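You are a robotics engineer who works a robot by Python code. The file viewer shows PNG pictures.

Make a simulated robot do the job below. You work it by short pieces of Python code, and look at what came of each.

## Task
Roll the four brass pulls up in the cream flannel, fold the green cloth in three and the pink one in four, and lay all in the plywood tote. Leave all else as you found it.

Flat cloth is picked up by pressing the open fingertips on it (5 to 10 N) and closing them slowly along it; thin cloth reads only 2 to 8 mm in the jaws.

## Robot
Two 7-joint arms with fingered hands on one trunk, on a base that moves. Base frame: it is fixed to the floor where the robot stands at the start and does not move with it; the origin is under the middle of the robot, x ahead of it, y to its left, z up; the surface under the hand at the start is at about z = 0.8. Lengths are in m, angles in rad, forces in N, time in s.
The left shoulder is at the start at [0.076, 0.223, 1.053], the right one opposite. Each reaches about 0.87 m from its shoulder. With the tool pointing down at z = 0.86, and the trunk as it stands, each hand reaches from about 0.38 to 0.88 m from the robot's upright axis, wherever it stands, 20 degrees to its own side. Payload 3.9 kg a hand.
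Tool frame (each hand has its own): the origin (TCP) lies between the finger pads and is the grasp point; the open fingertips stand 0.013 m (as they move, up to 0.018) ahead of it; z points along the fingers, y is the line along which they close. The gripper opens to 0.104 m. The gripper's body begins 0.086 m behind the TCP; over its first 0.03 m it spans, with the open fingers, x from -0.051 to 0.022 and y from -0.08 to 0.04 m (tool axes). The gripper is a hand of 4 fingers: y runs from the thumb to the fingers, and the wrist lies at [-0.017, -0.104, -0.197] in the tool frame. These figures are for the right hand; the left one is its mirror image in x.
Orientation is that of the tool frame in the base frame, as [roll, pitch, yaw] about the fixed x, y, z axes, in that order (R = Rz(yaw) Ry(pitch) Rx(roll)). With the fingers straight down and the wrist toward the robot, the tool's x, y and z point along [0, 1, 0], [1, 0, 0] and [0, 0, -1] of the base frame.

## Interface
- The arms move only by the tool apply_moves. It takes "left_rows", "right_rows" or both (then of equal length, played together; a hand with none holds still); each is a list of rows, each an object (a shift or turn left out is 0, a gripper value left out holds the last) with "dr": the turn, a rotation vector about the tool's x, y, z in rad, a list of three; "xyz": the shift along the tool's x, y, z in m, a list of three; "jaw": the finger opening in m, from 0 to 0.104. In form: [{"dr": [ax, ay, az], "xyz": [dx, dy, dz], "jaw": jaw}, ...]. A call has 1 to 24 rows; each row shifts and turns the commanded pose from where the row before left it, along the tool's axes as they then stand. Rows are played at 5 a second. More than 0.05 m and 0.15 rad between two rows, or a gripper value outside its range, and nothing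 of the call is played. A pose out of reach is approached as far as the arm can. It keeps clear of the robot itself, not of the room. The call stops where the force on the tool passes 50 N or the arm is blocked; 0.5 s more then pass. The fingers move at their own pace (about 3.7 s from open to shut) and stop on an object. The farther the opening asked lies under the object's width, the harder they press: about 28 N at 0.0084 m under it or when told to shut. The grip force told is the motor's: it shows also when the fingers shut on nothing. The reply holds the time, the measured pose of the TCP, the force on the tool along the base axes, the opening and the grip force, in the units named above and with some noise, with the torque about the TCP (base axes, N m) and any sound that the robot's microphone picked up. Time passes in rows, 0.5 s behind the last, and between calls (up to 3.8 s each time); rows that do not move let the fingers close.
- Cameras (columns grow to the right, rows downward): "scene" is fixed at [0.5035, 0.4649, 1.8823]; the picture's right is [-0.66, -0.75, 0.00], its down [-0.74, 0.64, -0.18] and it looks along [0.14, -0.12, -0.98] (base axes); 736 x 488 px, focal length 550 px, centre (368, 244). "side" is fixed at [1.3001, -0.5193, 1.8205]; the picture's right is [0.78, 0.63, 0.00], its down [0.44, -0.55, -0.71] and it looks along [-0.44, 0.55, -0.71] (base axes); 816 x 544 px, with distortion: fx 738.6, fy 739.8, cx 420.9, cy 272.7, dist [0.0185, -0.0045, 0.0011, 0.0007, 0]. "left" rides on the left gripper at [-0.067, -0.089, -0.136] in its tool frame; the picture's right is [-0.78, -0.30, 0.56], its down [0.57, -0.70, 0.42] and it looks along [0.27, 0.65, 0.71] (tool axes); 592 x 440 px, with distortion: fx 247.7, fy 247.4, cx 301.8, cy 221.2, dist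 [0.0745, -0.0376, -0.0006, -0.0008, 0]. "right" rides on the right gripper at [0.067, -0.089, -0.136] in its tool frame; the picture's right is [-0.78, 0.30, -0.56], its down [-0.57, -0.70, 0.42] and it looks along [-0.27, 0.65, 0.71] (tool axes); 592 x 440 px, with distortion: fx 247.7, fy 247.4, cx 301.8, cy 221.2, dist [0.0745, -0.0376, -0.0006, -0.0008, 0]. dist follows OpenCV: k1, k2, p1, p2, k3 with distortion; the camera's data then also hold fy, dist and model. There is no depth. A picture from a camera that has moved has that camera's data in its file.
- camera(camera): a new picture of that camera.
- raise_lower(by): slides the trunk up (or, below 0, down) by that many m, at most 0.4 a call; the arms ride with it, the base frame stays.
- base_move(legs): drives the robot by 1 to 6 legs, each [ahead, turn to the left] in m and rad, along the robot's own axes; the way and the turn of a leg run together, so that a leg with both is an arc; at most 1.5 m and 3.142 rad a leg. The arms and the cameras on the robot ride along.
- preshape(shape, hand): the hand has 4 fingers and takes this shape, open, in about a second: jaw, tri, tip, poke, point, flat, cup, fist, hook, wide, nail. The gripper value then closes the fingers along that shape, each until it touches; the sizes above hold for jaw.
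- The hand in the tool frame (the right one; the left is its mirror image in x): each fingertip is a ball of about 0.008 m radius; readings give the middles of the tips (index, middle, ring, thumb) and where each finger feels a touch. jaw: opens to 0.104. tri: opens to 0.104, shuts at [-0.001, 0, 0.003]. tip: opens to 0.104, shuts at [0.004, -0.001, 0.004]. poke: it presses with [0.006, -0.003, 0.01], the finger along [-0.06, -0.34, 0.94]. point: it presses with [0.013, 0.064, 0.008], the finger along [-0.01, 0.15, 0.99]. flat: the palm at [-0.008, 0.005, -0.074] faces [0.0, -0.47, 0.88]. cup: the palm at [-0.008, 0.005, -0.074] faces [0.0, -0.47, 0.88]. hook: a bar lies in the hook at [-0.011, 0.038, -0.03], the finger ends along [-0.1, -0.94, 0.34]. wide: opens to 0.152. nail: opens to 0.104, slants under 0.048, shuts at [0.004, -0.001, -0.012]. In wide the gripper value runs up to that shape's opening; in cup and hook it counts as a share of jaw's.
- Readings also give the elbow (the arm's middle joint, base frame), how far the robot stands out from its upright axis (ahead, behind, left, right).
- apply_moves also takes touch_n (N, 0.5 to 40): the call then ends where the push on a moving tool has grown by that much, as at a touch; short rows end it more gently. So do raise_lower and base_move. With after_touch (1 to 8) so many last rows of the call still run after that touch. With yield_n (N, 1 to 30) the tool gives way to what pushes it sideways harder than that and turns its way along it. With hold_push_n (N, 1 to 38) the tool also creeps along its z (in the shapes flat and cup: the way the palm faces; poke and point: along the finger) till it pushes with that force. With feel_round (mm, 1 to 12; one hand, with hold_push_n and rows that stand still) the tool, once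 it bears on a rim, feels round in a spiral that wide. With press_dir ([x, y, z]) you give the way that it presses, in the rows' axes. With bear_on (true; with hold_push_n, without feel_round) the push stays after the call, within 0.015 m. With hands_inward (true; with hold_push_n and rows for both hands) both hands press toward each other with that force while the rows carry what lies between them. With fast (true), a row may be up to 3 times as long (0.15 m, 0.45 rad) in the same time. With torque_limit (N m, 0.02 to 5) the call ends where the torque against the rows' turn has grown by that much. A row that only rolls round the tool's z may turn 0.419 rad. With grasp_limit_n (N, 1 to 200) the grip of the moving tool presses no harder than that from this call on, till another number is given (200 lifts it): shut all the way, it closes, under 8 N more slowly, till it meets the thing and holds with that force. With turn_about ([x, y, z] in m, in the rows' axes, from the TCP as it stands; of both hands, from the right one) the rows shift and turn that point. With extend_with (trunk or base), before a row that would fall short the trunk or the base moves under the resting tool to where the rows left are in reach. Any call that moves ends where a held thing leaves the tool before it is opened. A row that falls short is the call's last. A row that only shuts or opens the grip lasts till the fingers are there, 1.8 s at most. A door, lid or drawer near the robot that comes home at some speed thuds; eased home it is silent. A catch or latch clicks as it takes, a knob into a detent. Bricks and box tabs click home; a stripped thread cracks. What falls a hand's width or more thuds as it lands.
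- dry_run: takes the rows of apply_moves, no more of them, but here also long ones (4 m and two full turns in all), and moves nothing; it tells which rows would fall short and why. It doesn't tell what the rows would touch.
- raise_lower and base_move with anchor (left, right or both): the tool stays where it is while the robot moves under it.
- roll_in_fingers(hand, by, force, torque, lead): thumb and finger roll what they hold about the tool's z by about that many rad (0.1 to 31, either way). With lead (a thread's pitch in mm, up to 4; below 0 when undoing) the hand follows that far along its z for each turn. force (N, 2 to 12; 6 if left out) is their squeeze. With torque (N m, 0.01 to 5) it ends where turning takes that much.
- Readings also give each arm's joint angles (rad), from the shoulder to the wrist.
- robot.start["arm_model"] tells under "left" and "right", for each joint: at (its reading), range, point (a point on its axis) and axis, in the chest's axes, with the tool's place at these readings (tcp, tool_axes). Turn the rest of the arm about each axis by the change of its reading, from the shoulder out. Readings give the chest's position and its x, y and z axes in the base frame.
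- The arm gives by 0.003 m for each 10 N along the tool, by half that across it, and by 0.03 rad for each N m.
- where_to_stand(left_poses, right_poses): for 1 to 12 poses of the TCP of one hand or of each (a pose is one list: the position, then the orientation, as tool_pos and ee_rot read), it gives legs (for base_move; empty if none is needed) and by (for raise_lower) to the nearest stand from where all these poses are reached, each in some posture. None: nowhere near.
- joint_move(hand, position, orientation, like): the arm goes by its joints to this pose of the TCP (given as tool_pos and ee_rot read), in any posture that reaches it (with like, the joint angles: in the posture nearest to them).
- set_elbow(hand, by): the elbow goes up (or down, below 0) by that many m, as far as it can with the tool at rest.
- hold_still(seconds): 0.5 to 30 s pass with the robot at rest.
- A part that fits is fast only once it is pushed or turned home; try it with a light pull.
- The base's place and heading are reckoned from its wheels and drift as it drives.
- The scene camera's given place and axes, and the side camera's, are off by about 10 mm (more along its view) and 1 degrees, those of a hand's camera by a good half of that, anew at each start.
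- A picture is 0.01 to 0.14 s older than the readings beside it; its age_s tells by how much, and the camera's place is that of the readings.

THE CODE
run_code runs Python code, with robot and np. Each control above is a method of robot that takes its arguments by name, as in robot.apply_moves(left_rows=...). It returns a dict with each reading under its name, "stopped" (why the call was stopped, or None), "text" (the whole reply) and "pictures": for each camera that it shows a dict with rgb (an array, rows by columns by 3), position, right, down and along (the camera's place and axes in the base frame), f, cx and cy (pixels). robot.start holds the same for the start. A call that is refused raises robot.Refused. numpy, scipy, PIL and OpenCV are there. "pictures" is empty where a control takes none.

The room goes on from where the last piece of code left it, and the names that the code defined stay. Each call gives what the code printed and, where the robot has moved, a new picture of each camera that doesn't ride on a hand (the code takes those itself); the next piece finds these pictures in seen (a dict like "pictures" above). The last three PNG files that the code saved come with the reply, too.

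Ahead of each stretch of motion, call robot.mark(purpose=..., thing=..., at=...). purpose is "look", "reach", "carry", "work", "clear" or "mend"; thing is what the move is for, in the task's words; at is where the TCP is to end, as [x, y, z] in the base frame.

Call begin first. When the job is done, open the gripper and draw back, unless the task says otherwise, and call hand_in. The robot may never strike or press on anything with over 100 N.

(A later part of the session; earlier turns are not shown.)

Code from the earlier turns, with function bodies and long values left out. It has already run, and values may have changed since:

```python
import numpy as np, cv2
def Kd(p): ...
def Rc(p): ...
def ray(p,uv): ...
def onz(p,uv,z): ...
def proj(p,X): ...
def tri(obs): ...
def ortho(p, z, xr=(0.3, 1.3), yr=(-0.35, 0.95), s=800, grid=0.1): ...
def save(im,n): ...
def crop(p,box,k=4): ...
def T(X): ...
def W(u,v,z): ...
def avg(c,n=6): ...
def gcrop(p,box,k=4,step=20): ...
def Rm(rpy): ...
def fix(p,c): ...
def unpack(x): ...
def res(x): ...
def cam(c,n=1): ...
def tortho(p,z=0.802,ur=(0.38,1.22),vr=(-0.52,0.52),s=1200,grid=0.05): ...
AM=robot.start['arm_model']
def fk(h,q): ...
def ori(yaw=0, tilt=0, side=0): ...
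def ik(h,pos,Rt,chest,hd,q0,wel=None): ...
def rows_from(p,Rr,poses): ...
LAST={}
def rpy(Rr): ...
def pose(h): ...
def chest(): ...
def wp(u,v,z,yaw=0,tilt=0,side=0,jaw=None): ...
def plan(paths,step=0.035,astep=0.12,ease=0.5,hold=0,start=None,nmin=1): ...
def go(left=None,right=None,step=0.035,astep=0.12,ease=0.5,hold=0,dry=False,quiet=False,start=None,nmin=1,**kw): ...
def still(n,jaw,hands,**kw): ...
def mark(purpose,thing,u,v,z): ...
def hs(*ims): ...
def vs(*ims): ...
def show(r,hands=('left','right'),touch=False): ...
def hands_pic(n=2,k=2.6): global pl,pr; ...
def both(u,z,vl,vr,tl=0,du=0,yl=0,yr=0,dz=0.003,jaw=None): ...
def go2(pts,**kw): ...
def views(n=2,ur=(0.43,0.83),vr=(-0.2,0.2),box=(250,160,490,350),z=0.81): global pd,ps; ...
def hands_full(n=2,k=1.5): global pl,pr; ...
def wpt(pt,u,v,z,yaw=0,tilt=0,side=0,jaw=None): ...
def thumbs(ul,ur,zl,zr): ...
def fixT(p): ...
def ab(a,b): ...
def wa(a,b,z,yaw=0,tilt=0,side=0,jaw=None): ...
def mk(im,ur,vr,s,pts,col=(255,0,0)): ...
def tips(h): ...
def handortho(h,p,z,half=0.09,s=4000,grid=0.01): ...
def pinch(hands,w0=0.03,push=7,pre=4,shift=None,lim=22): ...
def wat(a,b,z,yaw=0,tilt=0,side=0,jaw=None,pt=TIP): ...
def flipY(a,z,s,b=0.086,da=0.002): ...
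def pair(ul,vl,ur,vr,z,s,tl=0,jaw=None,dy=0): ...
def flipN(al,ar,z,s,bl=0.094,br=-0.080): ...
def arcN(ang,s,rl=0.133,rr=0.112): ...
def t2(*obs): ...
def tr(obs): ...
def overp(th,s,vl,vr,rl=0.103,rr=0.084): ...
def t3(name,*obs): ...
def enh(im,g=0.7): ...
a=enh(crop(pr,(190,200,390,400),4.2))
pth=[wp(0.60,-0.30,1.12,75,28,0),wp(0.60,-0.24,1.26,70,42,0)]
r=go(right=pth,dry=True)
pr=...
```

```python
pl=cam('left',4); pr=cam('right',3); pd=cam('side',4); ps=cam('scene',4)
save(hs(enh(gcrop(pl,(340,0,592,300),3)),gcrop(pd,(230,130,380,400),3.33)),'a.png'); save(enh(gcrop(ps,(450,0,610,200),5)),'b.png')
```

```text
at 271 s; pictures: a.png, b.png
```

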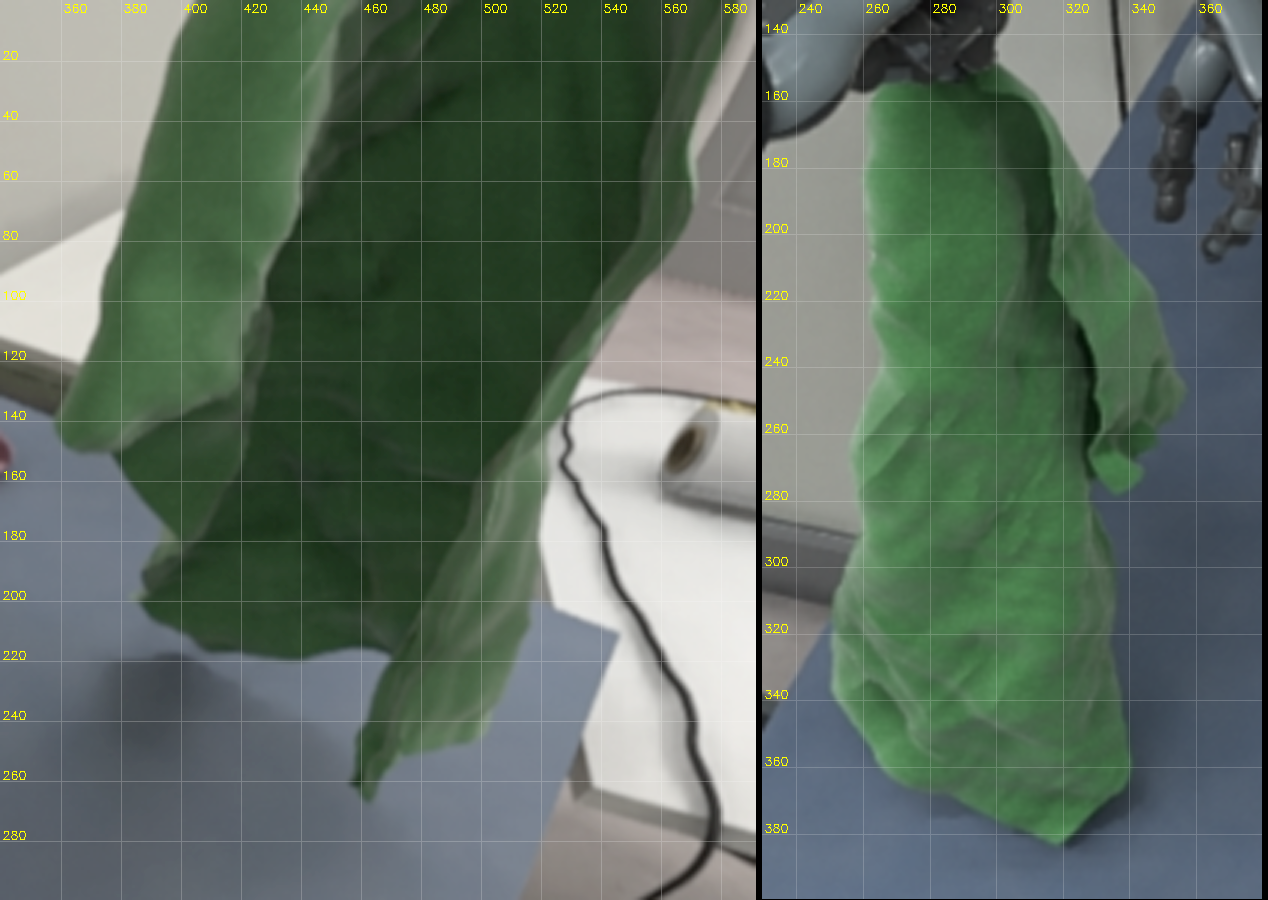

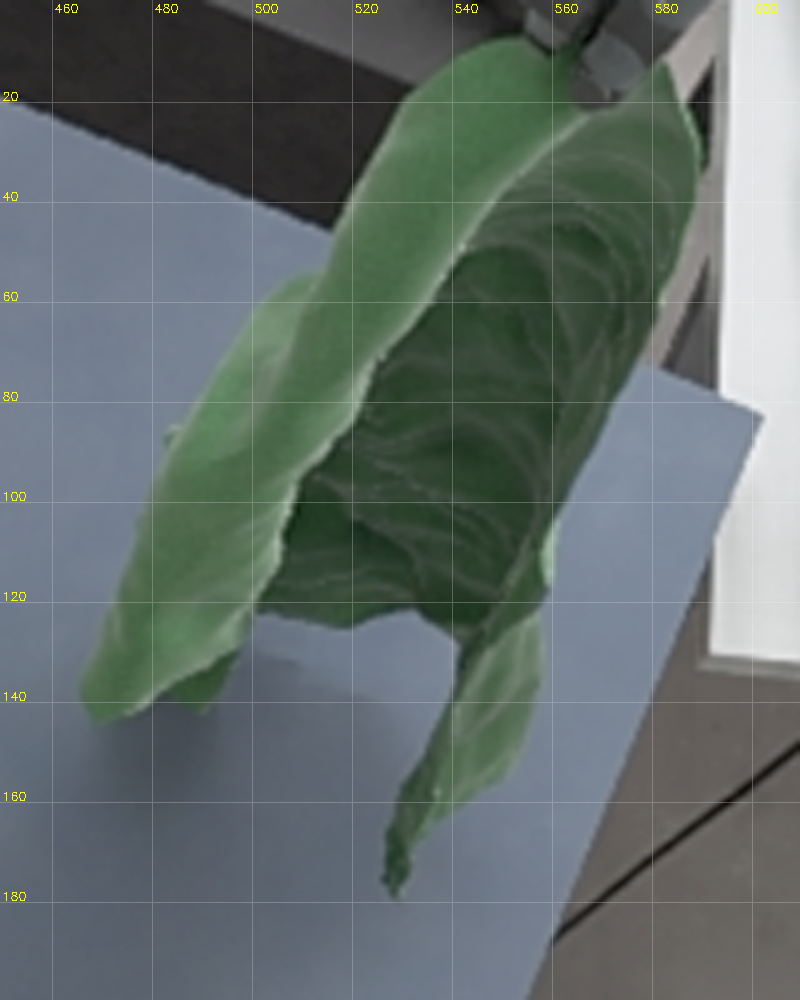

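```python
PS=fixT(ps); PD=fixT(pd)
top=T(pose('right')[0])
for nm,obs in {'near wing':[(PS,(528.5,179.5)),(pl,(461,266))],'far wing':[(PS,(490.5,142)),(pl,(398,180)),(PD,(338,277))],'far bend':[(PS,(468,143)),(pl,(362,147)),(PD,(355,249))],'bottom':[(PD,(319,383)),(pl,(385,200)),(PS,(483,86))],'near wing b':[(PS,(552,154)),(pl,(500,246))]}.items():
    X=t3(nm,*obs); print('   dist',np.linalg.norm(X-top))
ims=[]
for i in range(4):
    q=cam('scene',1); ims.append(crop(q,(450,0,610,200),2.6))
save(hs(*ims),'a.png')
```

```text
near wing [ 0.5134 -0.1703  0.8911] [0.0019 0.0019]
   dist 0.38567306102449
far wing [ 0.6148 -0.179   0.9502] [0.0051 0.0062 0.0112]
   dist 0.31634900031452595
far bend [ 0.6452 -0.1456  0.9922] [0.0023 0.0034 0.0024]
   dist 0.28762435571418493
bottom [ 0.652  -0.3147  0.83  ] [0.0184 0.0242 0.0241]
   dist 0.4399619301712365
near wing b [ 0.4905 -0.2391  0.8816] [0.0027 0.0027]
   dist 0.3944483869912513
at 271 s; pictures: a.png
```

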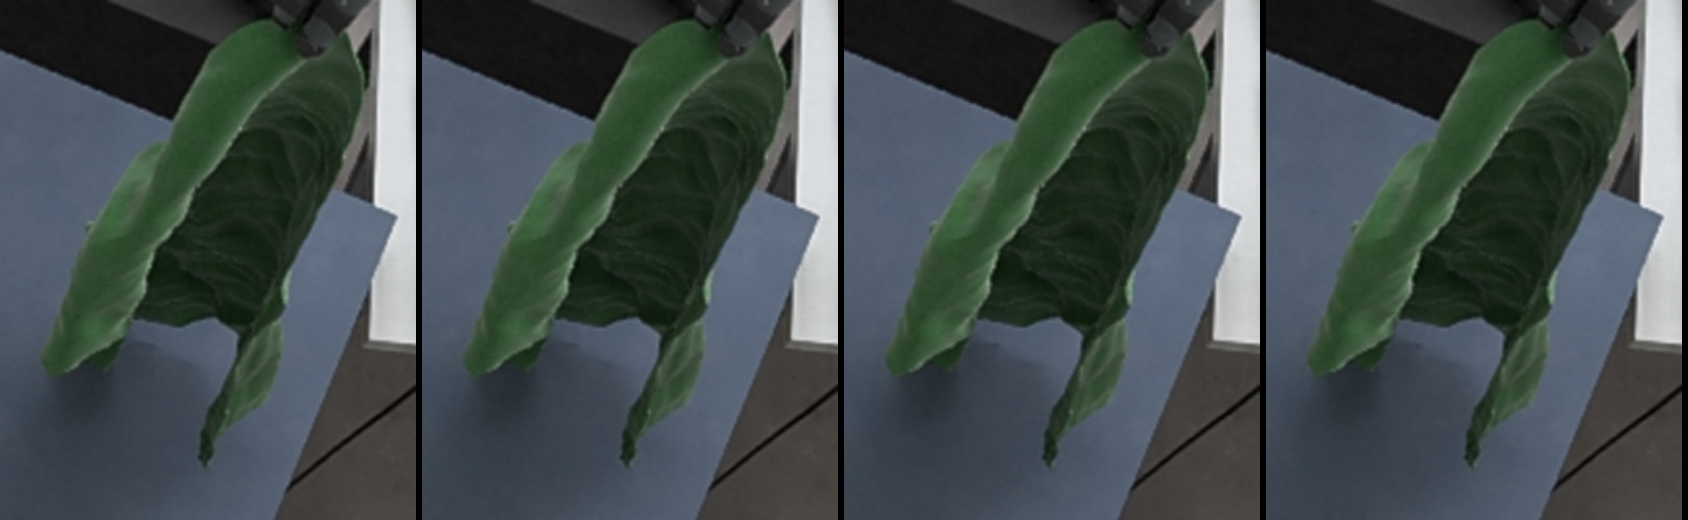

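```python
pl=cam('left',10); pd=cam('side',10); ps=cam('scene',10); PS=fixT(ps); PD=fixT(pd)
save(hs(enh(gcrop(pl,(345,60,455,200),6.4,10),0.6),enh(gcrop(ps,(455,80,525,155),11.9,10),0.7)),'a.png'); save(enh(gcrop(pd,(300,190,370,290),9,10)),'b.png')
```

```text
at 271 s; pictures: a.png, b.png
```

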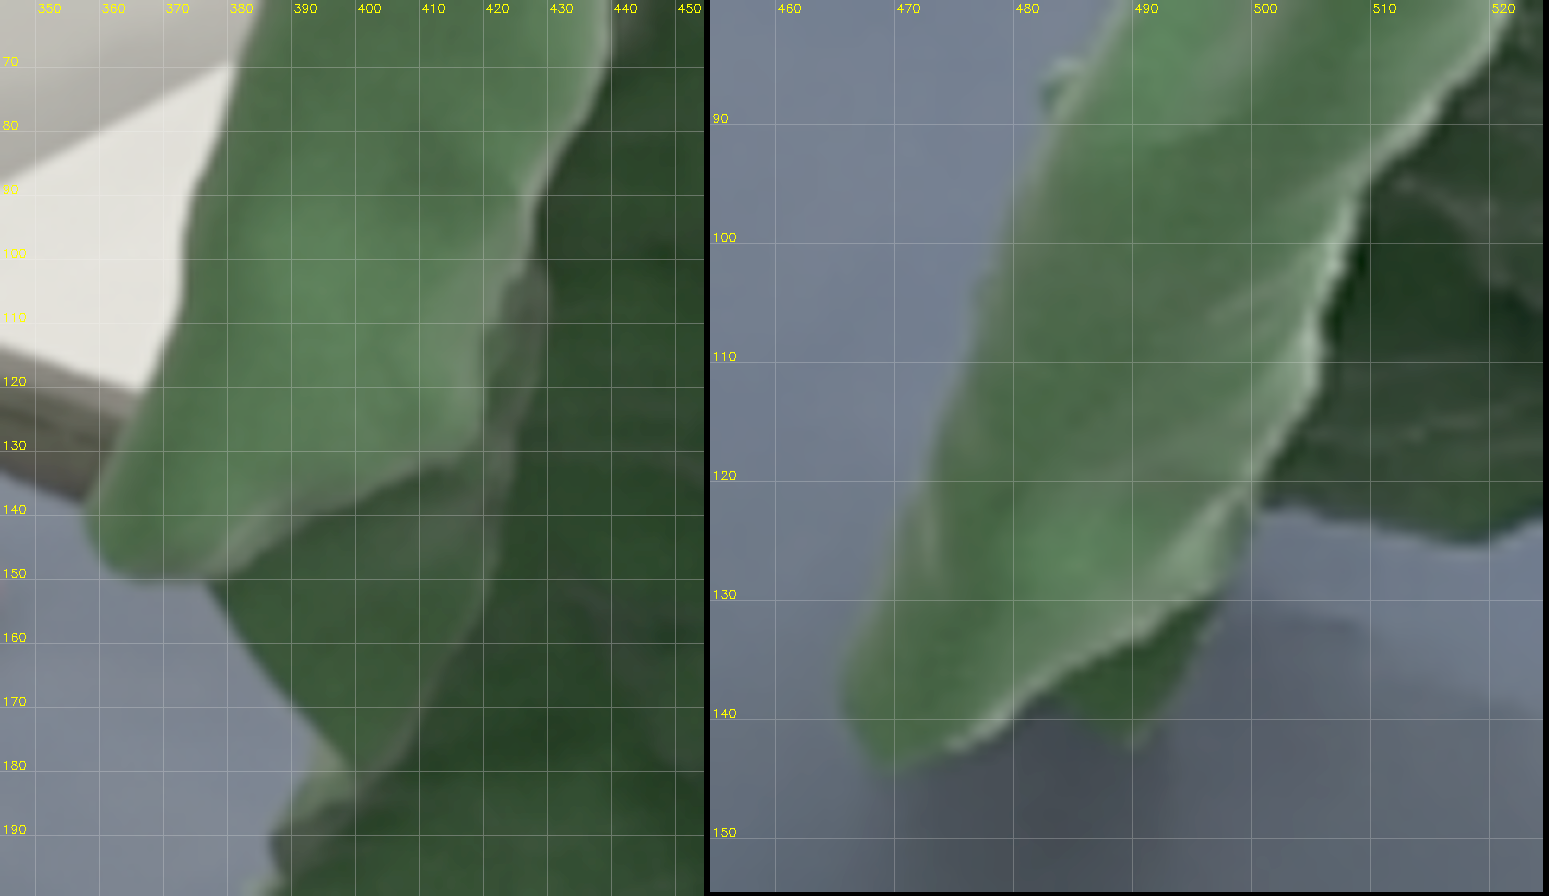

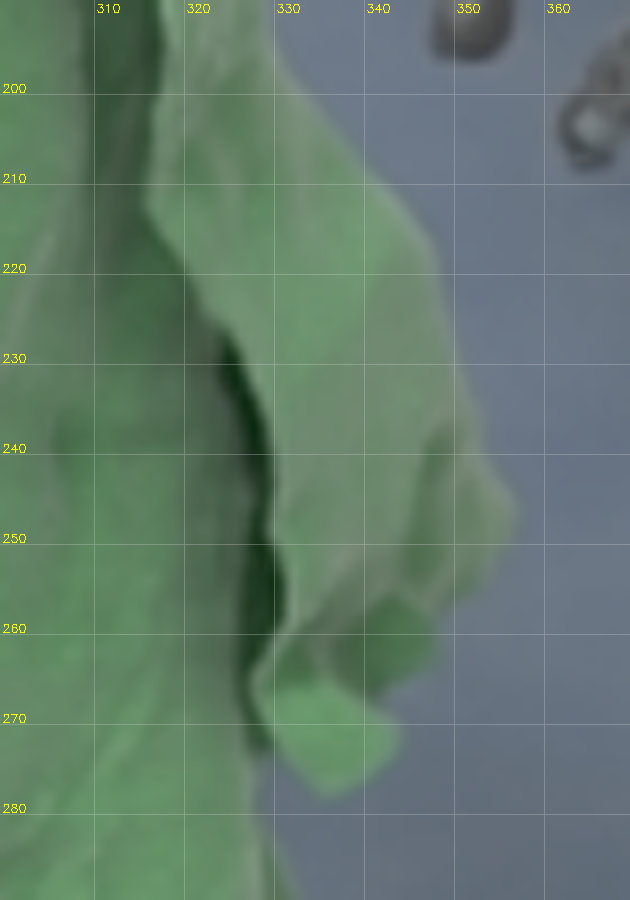

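```python
def epi(src,uvs,dst,box,k,zs=np.arange(0.84,1.2,0.02),g=0.65):
    im=enh(crop(dst,box,k),g).copy(); cols=[(255,0,0),(255,255,0),(0,255,255),(255,0,255),(255,255,255),(0,0,255)]
    for j,uv in enumerate(uvs):
        P=np.array([onz(src,uv,z) for z in zs]); q=(proj(dst,P)-np.array(box[:2])+0.5)*k
        for i in range(len(zs)-1): cv2.line(im,tuple(q[i].astype(int)),tuple(q[i+1].astype(int)),cols[j%6],1)
        for i in range(0,len(zs),2):
            cv2.circle(im,tuple(q[i].astype(int)),2,cols[j%6],-1); cv2.putText(im,'%.2f'%zs[i],tuple(q[i].astype(int)+3),0,0.35,cols[j%6],1)
    return im
uvs=[(335.5,277.5),(344,271.5),(348,261),(356.5,247),(316,212)]
save(hs(epi(PD,uvs,PS,(450,20,570,190),5.5),epi(PD,uvs,pl,(330,40,500,250),4.45)),'a.png')
t3('dark tip',(PS,(490,142.5)),(pl,(400.5,182)))
t3('bend2',(PS,(497,129)),(pl,(419,129)))
t3('bend',(PS,(469,144)),(pl,(366,150)))
```

```text
dark tip [ 0.608  -0.1805  0.9494] [0.0024 0.0024]
bend2 [ 0.6092 -0.1789  1.0116] [0.0029 0.0029]
bend [ 0.6401 -0.1442  0.9929] [0.0033 0.0033]
at 271 s; pictures: a.png
```

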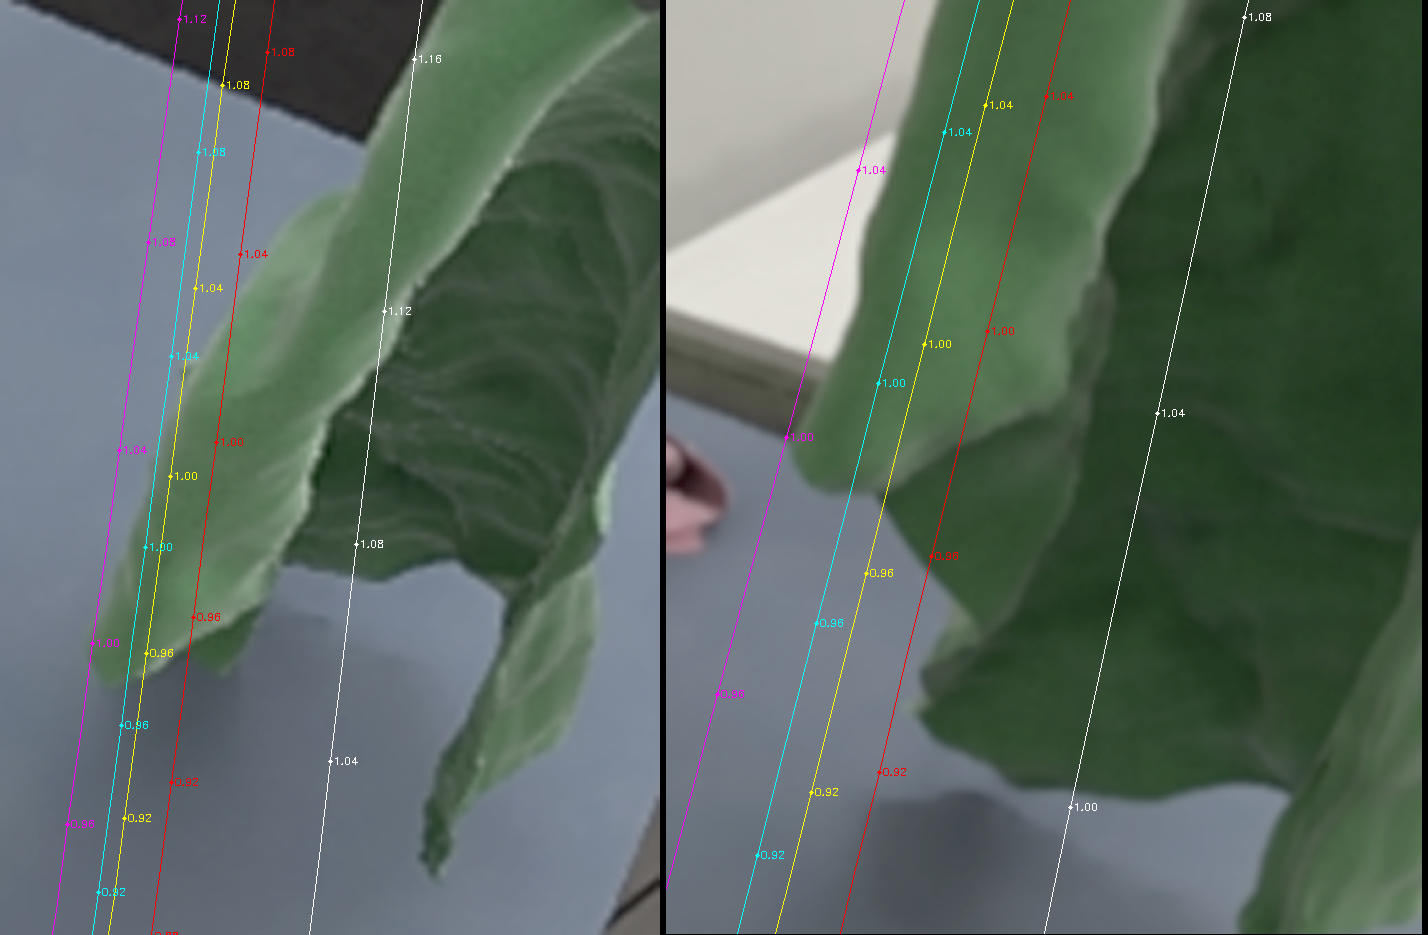

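```python
pr=cam('right',10)
save(hs(enh(gcrop(pr,(40,240,340,440),3.6),0.6),enh(gcrop(pd,(245,125,345,225),7.2),0.7)),'a.png'); save(enh(gcrop(ps,(505,0,600,80),11,10),0.65),'b.png'); print(tips('right'))
print(proj(PS,np.array([W(*t) for t in tips('right')])),proj(PD,np.array([W(*t) for t in tips('right')])))
```

```text
[[ 0.5962 -0.2299  1.2604]
 [ 0.612  -0.2412  1.2588]
 [ 0.6129 -0.2937  1.3048]
 [ 0.5994 -0.2425  1.2535]]
[[573.5842  16.653 ]
 [564.4151   4.7929]
 [594.614  -57.0507]
 [572.8469  10.5826]] [[285.1878 134.8976]
 [292.985  142.5605]
 [272.2875 135.1621]
 [284.2609 144.8925]]
at 271 s; pictures: a.png, b.png
```

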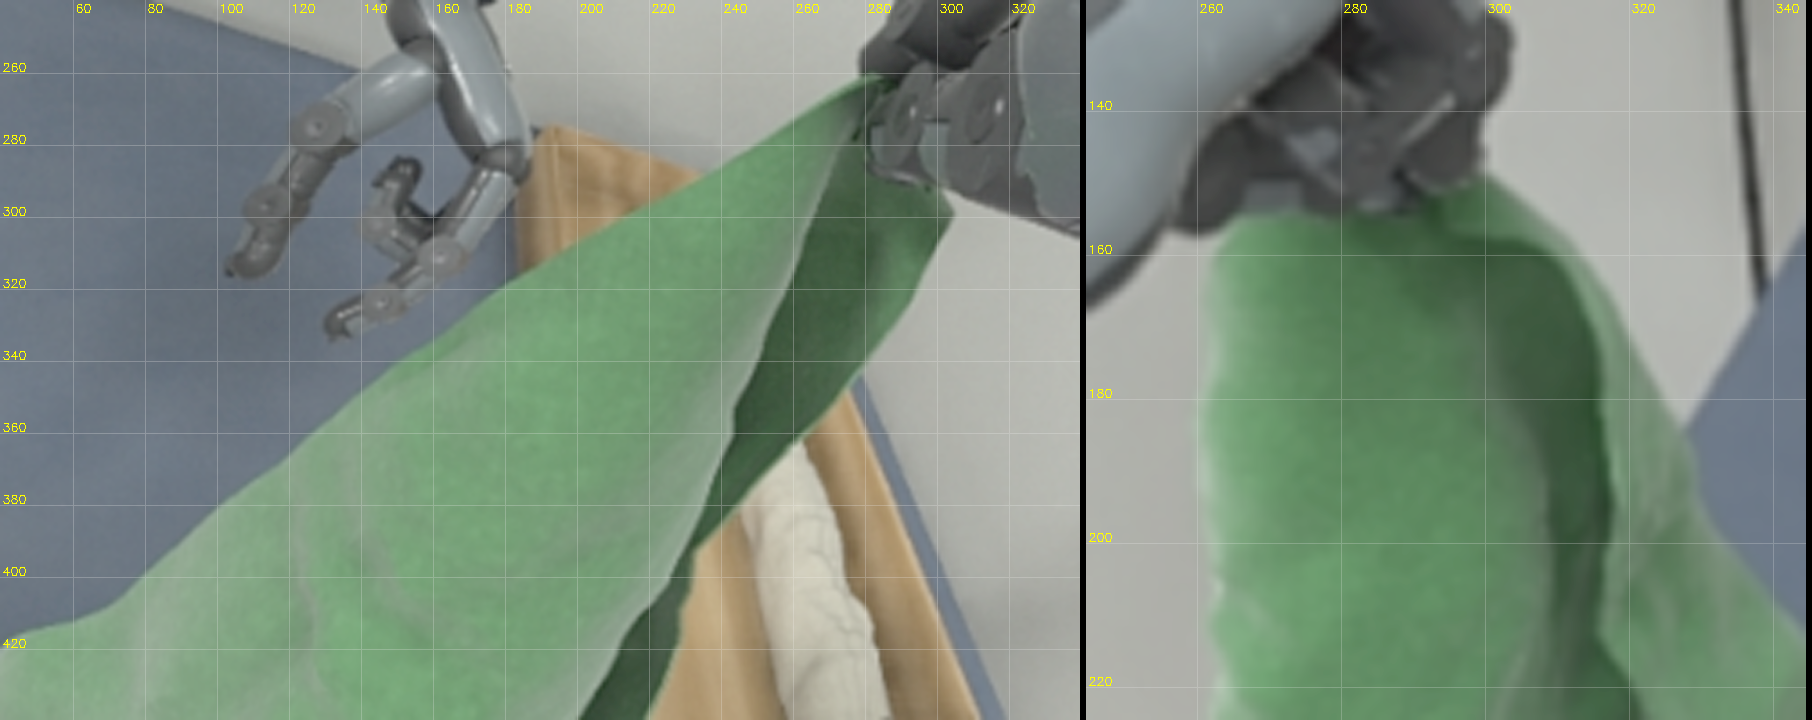

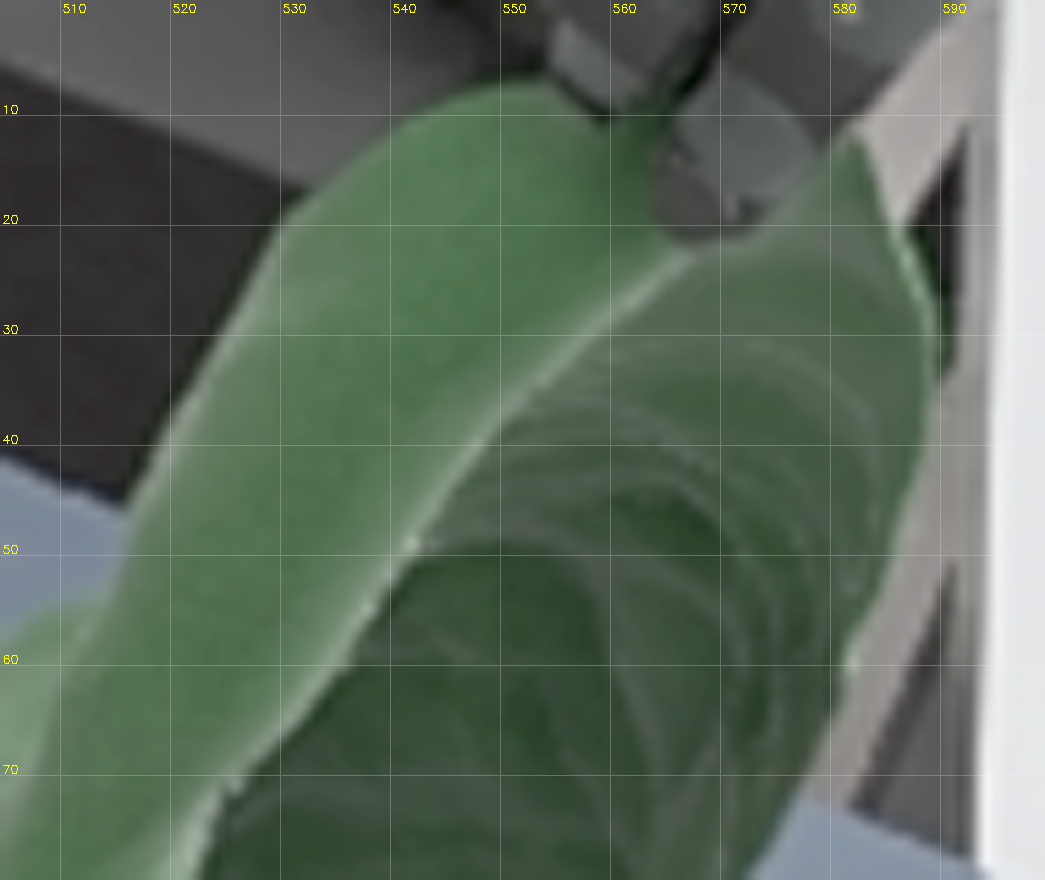

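```python
save(hs(enh(gcrop(pl,(440,170,530,280),8,10),0.6),enh(gcrop(ps,(515,115,570,190),11.7,10),0.7)),'a.png')
ch,hd=chest(); q0=np.array(LAST['left_joint angles'])
for yw,sd,tl in [(-20,-60,0),(-30,-60,0),(-30,-75,0),(-40,-60,0),(-30,-45,0)]:
    p_=wp(0.515,-0.18,0.90,yw,tl,sd); q,e,pts=ik('left',p_[0],p_[1],ch,hd,q0)
    print(yw,sd,round(e,4),q.round(2),'elb',T(pts[3]).round(2),'wr',T(pts[5]).round(2))
print(np.array(AM['left']['range']).round(2))
```

```text
-20 -60 0.0 [-0.23  0.36 -0.66  2.32  0.54 -0.81  0.84] elb [0.22 0.25 0.92] wr [0.48 0.02 0.98]
-30 -60 0.0 [-0.08  0.49 -0.63  2.28  0.85 -0.83  0.74] elb [0.27 0.28 0.93] wr [0.51 0.03 0.98]
-30 -75 0.0 [-0.12  0.49 -0.56  2.19  1.26 -0.7   0.51] elb [0.26 0.28 0.93] wr [0.52 0.04 0.93]
-40 -60 0.0 [ 0.06  0.55 -0.61  2.21  1.14 -0.88  0.58] elb [0.32 0.29 0.94] wr [0.55 0.02 0.98]
-30 -45 0.0 [ 0.01  0.48 -0.73  2.33  0.53 -1.01  0.88] elb [0.3  0.27 0.93] wr [0.5  0.   1.03]
[[-1.15  2.97]
 [-0.4   2.57]
 [-2.57  2.57]
 [ 0.03  2.51]
 [-2.86  2.86]
 [-2.01  2.01]
 [-3.    3.  ]]
at 271 s; pictures: a.png
```

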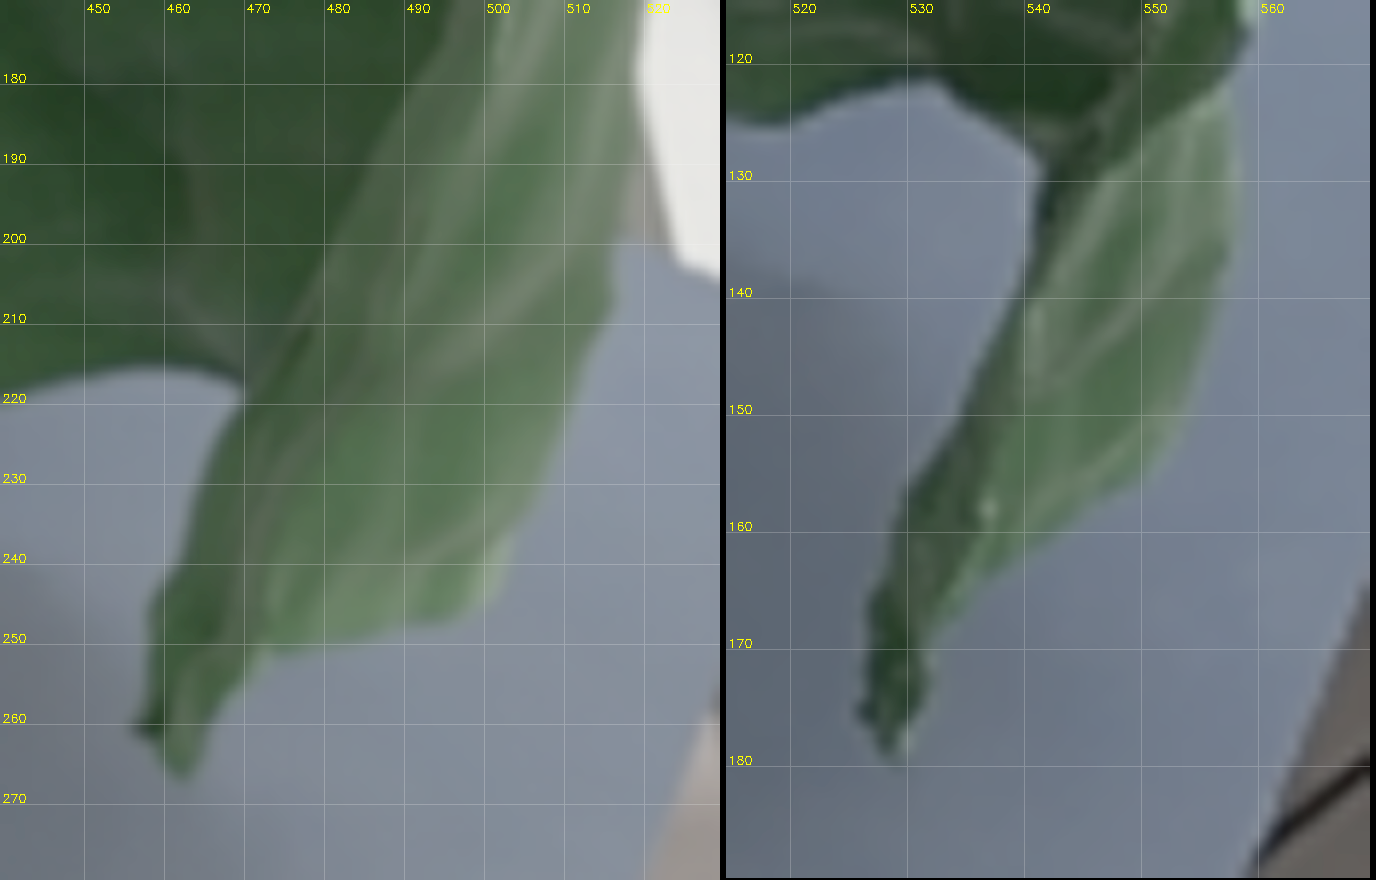

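```python
mark('reach','green cloth: second corner',0.53,-0.115,0.91)
pth=[wp(0.55,-0.06,0.94,-25,0,-50,0.044),wp(0.53,-0.115,0.912,-20,0,-60,0.044)]
r=go(left=pth,dry=True)
if 'every row is in reach' in r['text']:
    go(left=pth,step=0.025)
    pl=cam('left',8); ps=cam('scene',6); pd=cam('side',4); PS=fixT(ps); PD=fixT(pd); print(tips('left'),T(pl['position']))
    save(enh(gcrop(pl,(200,60,480,340),3.6),0.6),'a.png'); save(enh(gcrop(ps,(490,110,590,240),7,10),0.7),'b.png')
```

```text
DRY 6 rows: every row is in reach
left fingertips at the last pose, as now bent (base frame): [[0.556, 0.091, 0.918], [0.527, 0.143, 0.925], [0.523, 0.159, 0.913], [0.509, 0.094, 0.91]]
t=273.2 stop=
  left T [ 0.5297 -0.1157  0.9125] F [ 2.7 -1.  -0.5] w 0.0444 gf 0.1 elb [0.23 0.32 0.95] touch None
[[ 0.554  -0.1327  0.9179]
 [ 0.5414 -0.0719  0.9263]
 [ 0.5441 -0.0551  0.914 ]
 [ 0.5004 -0.108   0.911 ]] [ 0.4758 -0.0149  1.0423]
at 273 s; pictures: scene, side, a.png, b.png
```

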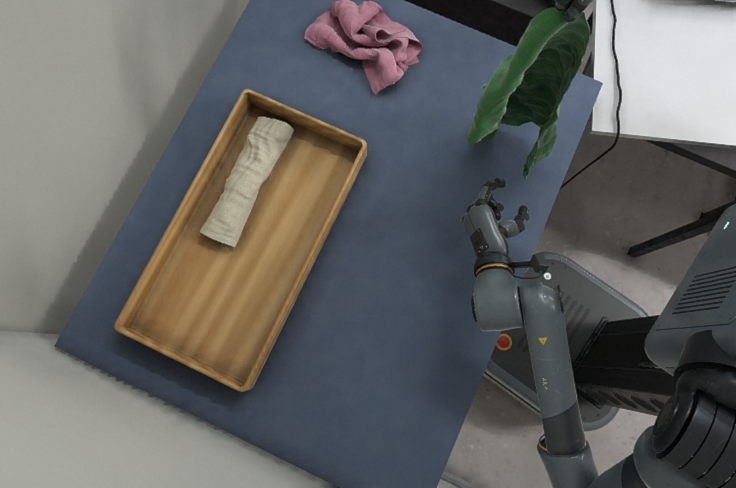

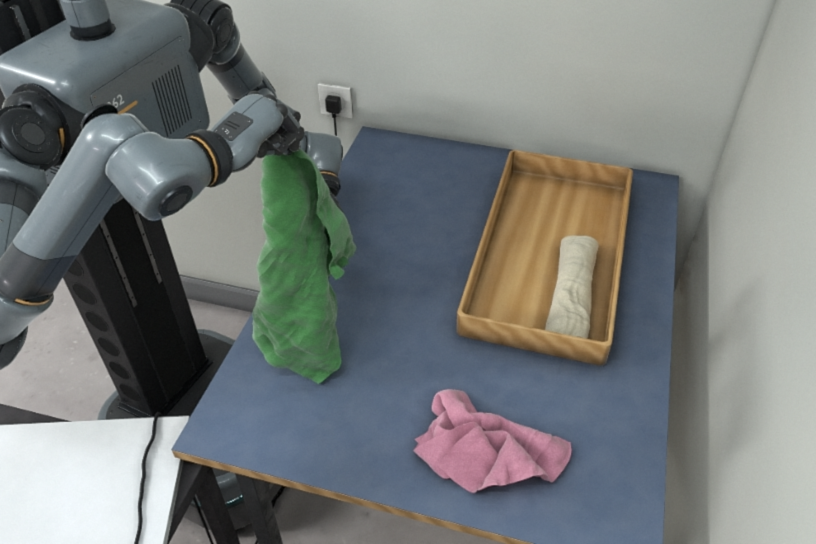

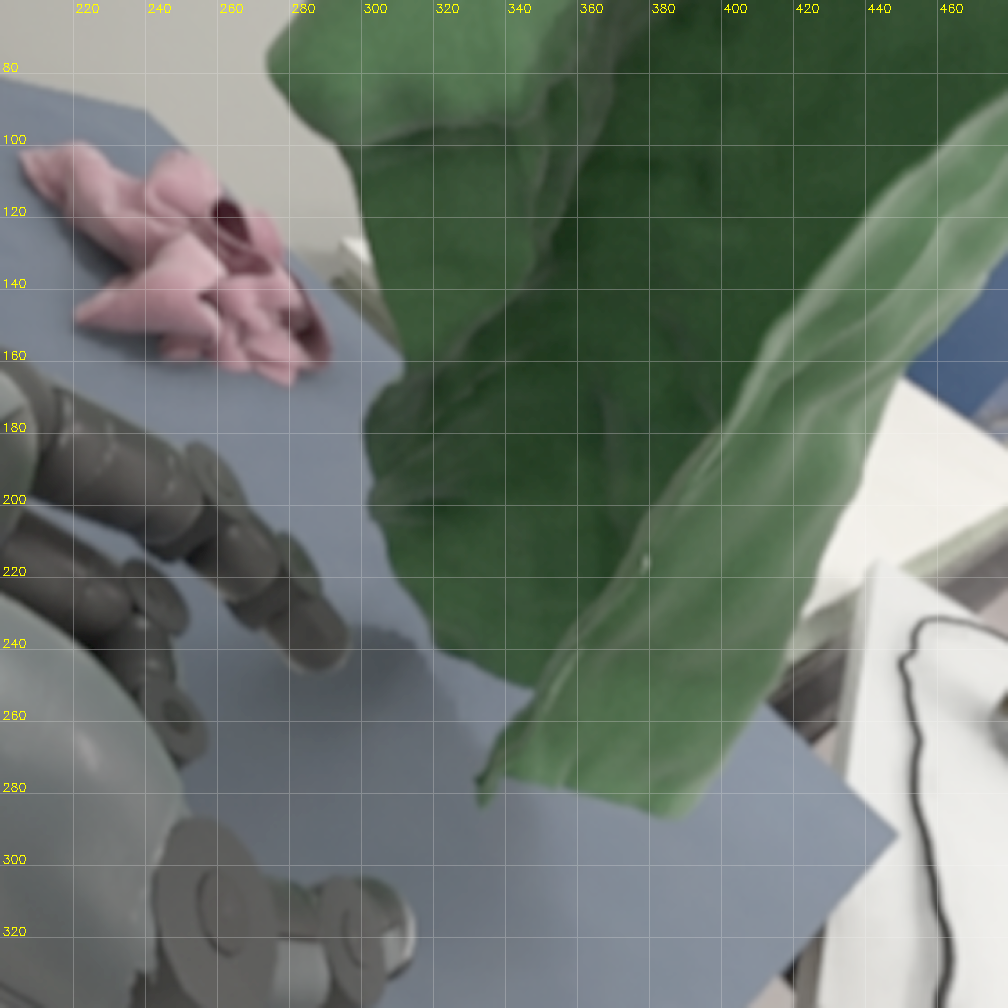

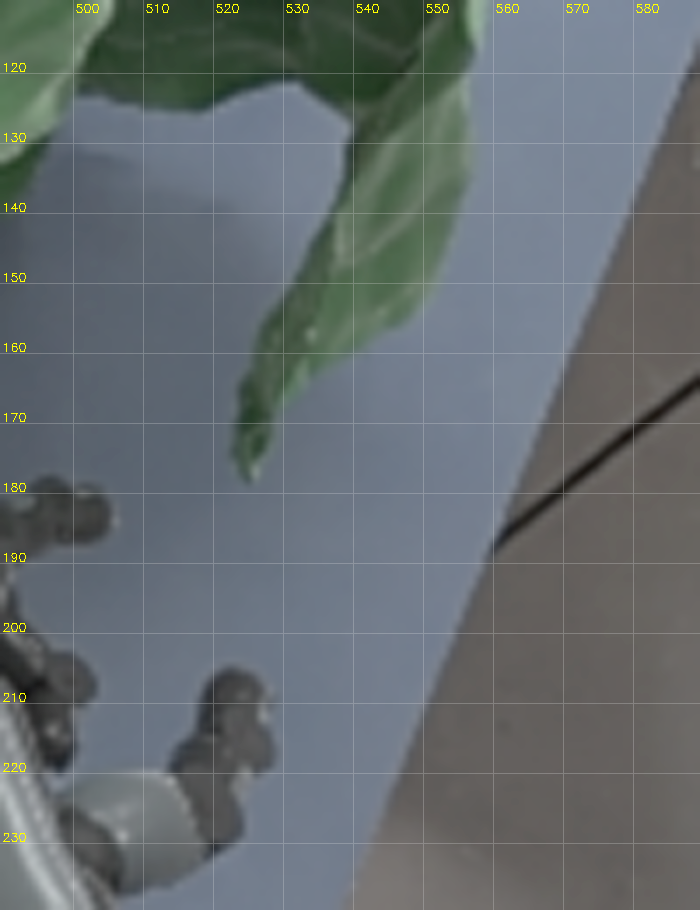

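```python
pl=cam('left',4); ps=cam('scene',4); PS=fixT(ps)
tp=np.array([W(*t) for t in tips('left')]); print(proj(PS,tp).round(1),proj(pl,tp).round(1))
save(hs(enh(gcrop(pl,(270,220,410,330),6,10),0.6),enh(gcrop(ps,(490,140,560,225),7.76,10),0.7)),'a.png')
t3('tip',(PS,(525,178.5)),(pl,(333.5,283.5)))
t3('spot',(PS,(534,157)),(pl,(379,216)))
t3('spot',(PS,(534,157)),(pl,(355,277)))
t3('b',(PS,(548,154)),(pl,(388,286)))
```

```text
[[504.8 184.1]
 [499.2 215.9]
 [492.4 225.2]
 [526.2 209.8]] [[288.3 240.3]
 [222.  270.6]
 [184.2 290. ]
 [301.3 321.1]]
tip [ 0.5194 -0.1721  0.8875] [0.0024 0.0024]
spot [ 0.5299 -0.1851  0.9572] [0.0018 0.0018]
spot [ 0.5192 -0.2256  0.8681] [0.0006 0.0006]
b [ 0.4959 -0.2371  0.8823] [0.0043 0.0043]
at 273 s; pictures: a.png
```

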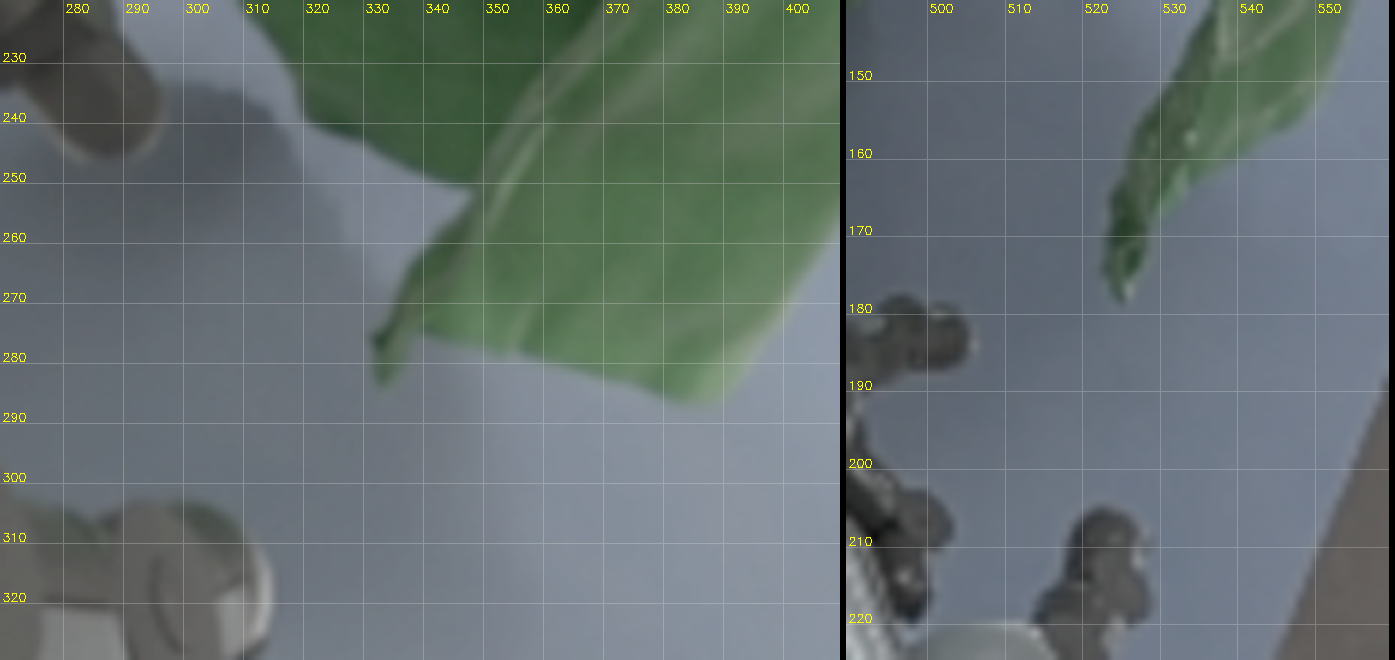

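```python
print(t3('tip',(PS,(528.5,179.5)),(pl,(333.5,283.5))))
SL=np.array([-0.004,-0.001,0.004])
mark('reach','green cloth: second corner',0.521,-0.181,0.898)
go(left=[wpt(SL,0.520,-0.186,0.899,-14,0,-62,0.036)],step=0.018,quiet=True)
pl=cam('left',2); a=enh(crop(pl,(230,180,400,340),4.5),0.6)
still(5,0.0,('left',),grasp_limit_n=18)
pl=cam('left',3); save(hs(a,enh(crop(pl,(230,180,400,340),4.5),0.6)),'a.png'); print(tips('left'))
```

```text
tip [ 0.516  -0.169   0.8929] [0.0005 0.0005]
[ 0.516  -0.169   0.8929]
t=278.7 stop=
  left T [ 0.5222 -0.1808  0.8973] F [ 2.6 -0.8 -0.3] w 0.0 gf 17.9 elb [0.2  0.24 0.92] touch None
[[ 0.5185 -0.1853  0.9021]
 [ 0.5332 -0.1276  0.9135]
 [ 0.5337 -0.1113  0.9006]
 [ 0.5212 -0.1782  0.8916]]
at 279 s; pictures: scene, side, a.png
```

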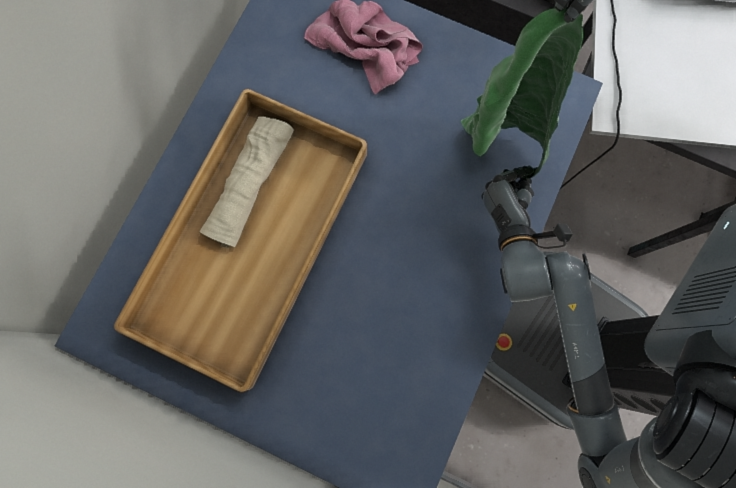

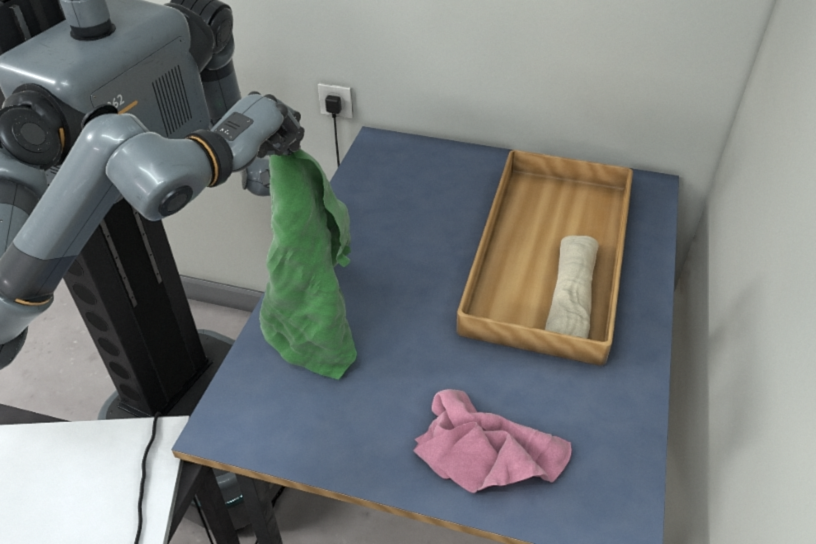

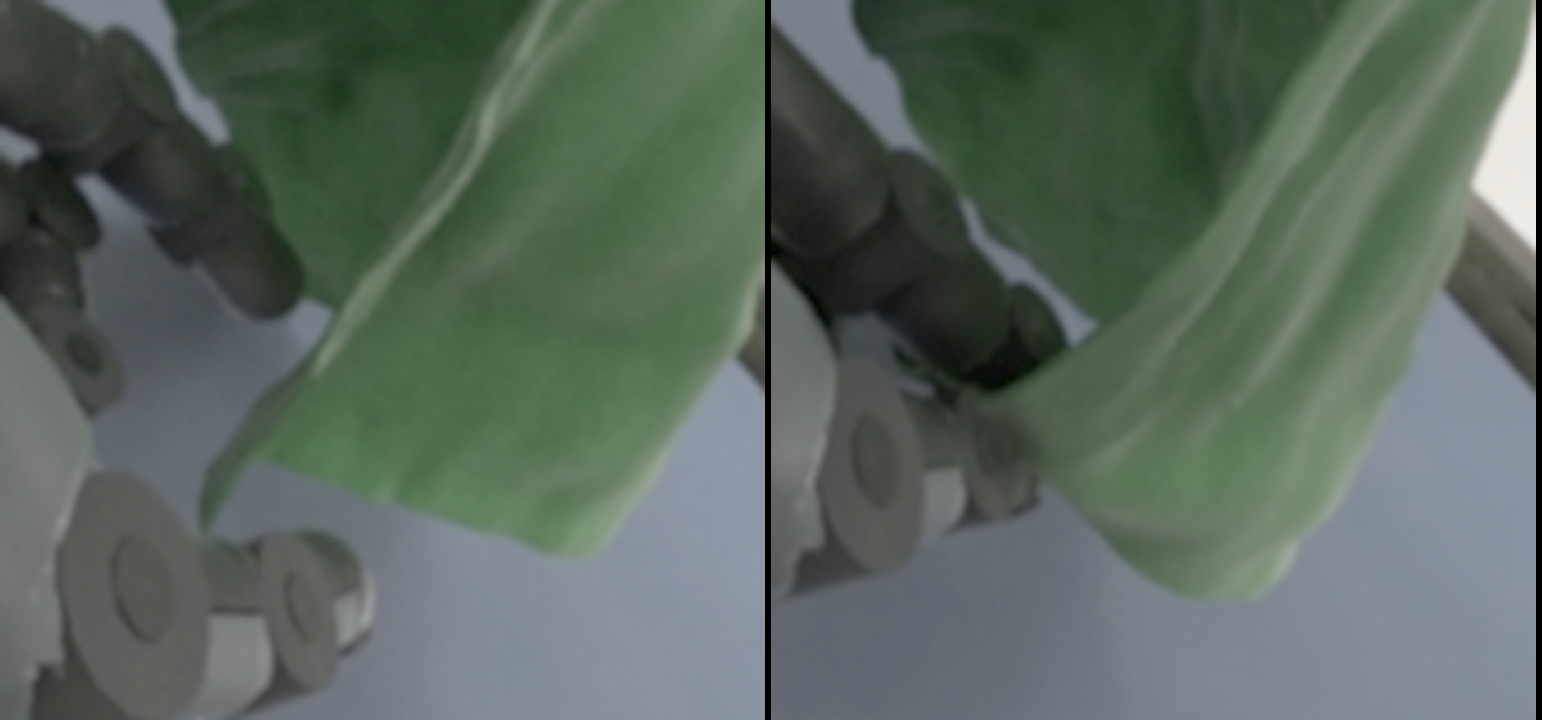

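```python
pth=[(wp(0.60,-0.07,0.955,-18,5,-50),wp(0.63,-0.245,1.265,58,40,0)),
     (wp(0.70,0.045,1.06,-15,15,-32),wp(0.69,-0.245,1.245,38,36,0)),
     (wp(0.77,0.135,1.19,-10,28,-12),wp(0.77,-0.215,1.20,15,30,0))]
for a,b in pth: print(np.linalg.norm(a[0]-b[0]))
r=go2(pth,dry=True)
ch,hd=chest(); q0=np.array(LAST['left_joint angles'])
for a,b in pth:
    q0,e,pts=ik('left',a[0],a[1],ch,hd,q0); print(round(e,4),q0.round(2),'elb',T(pts[3]).round(2),'wr',T(pts[5]).round(2))
```

```text
0.357246413557925
0.3441293361513953
0.35014282800023194
DRY 17 rows: every row is in reach
left fingertips at the last pose, as now bent (base frame): [[0.656, 0.415, 1.189], [0.626, 0.438, 1.236], [0.618, 0.457, 1.238], [0.655, 0.428, 1.188]]
right fingertips at the last pose, as now bent (base frame): [[0.795, 0.108, 1.198], [0.802, 0.091, 1.198], [0.783, 0.052, 1.253], [0.79, 0.095, 1.194]]
0.0 [-0.12  0.62 -0.31  2.42  0.83 -0.93  0.81] elb [0.27 0.32 0.95] wr [0.54 0.12 1.06]
0.0 [ 0.08  0.85  0.04  2.37  0.99 -1.1   0.73] elb [0.34 0.36 1.01] wr [0.59 0.2  1.19]
0.0 [ 0.31  1.08  0.14  2.26  0.87 -1.21  0.72] elb [0.39 0.39 1.08] wr [0.6  0.22 1.31]
at 279 s; pictures: scene, side
```

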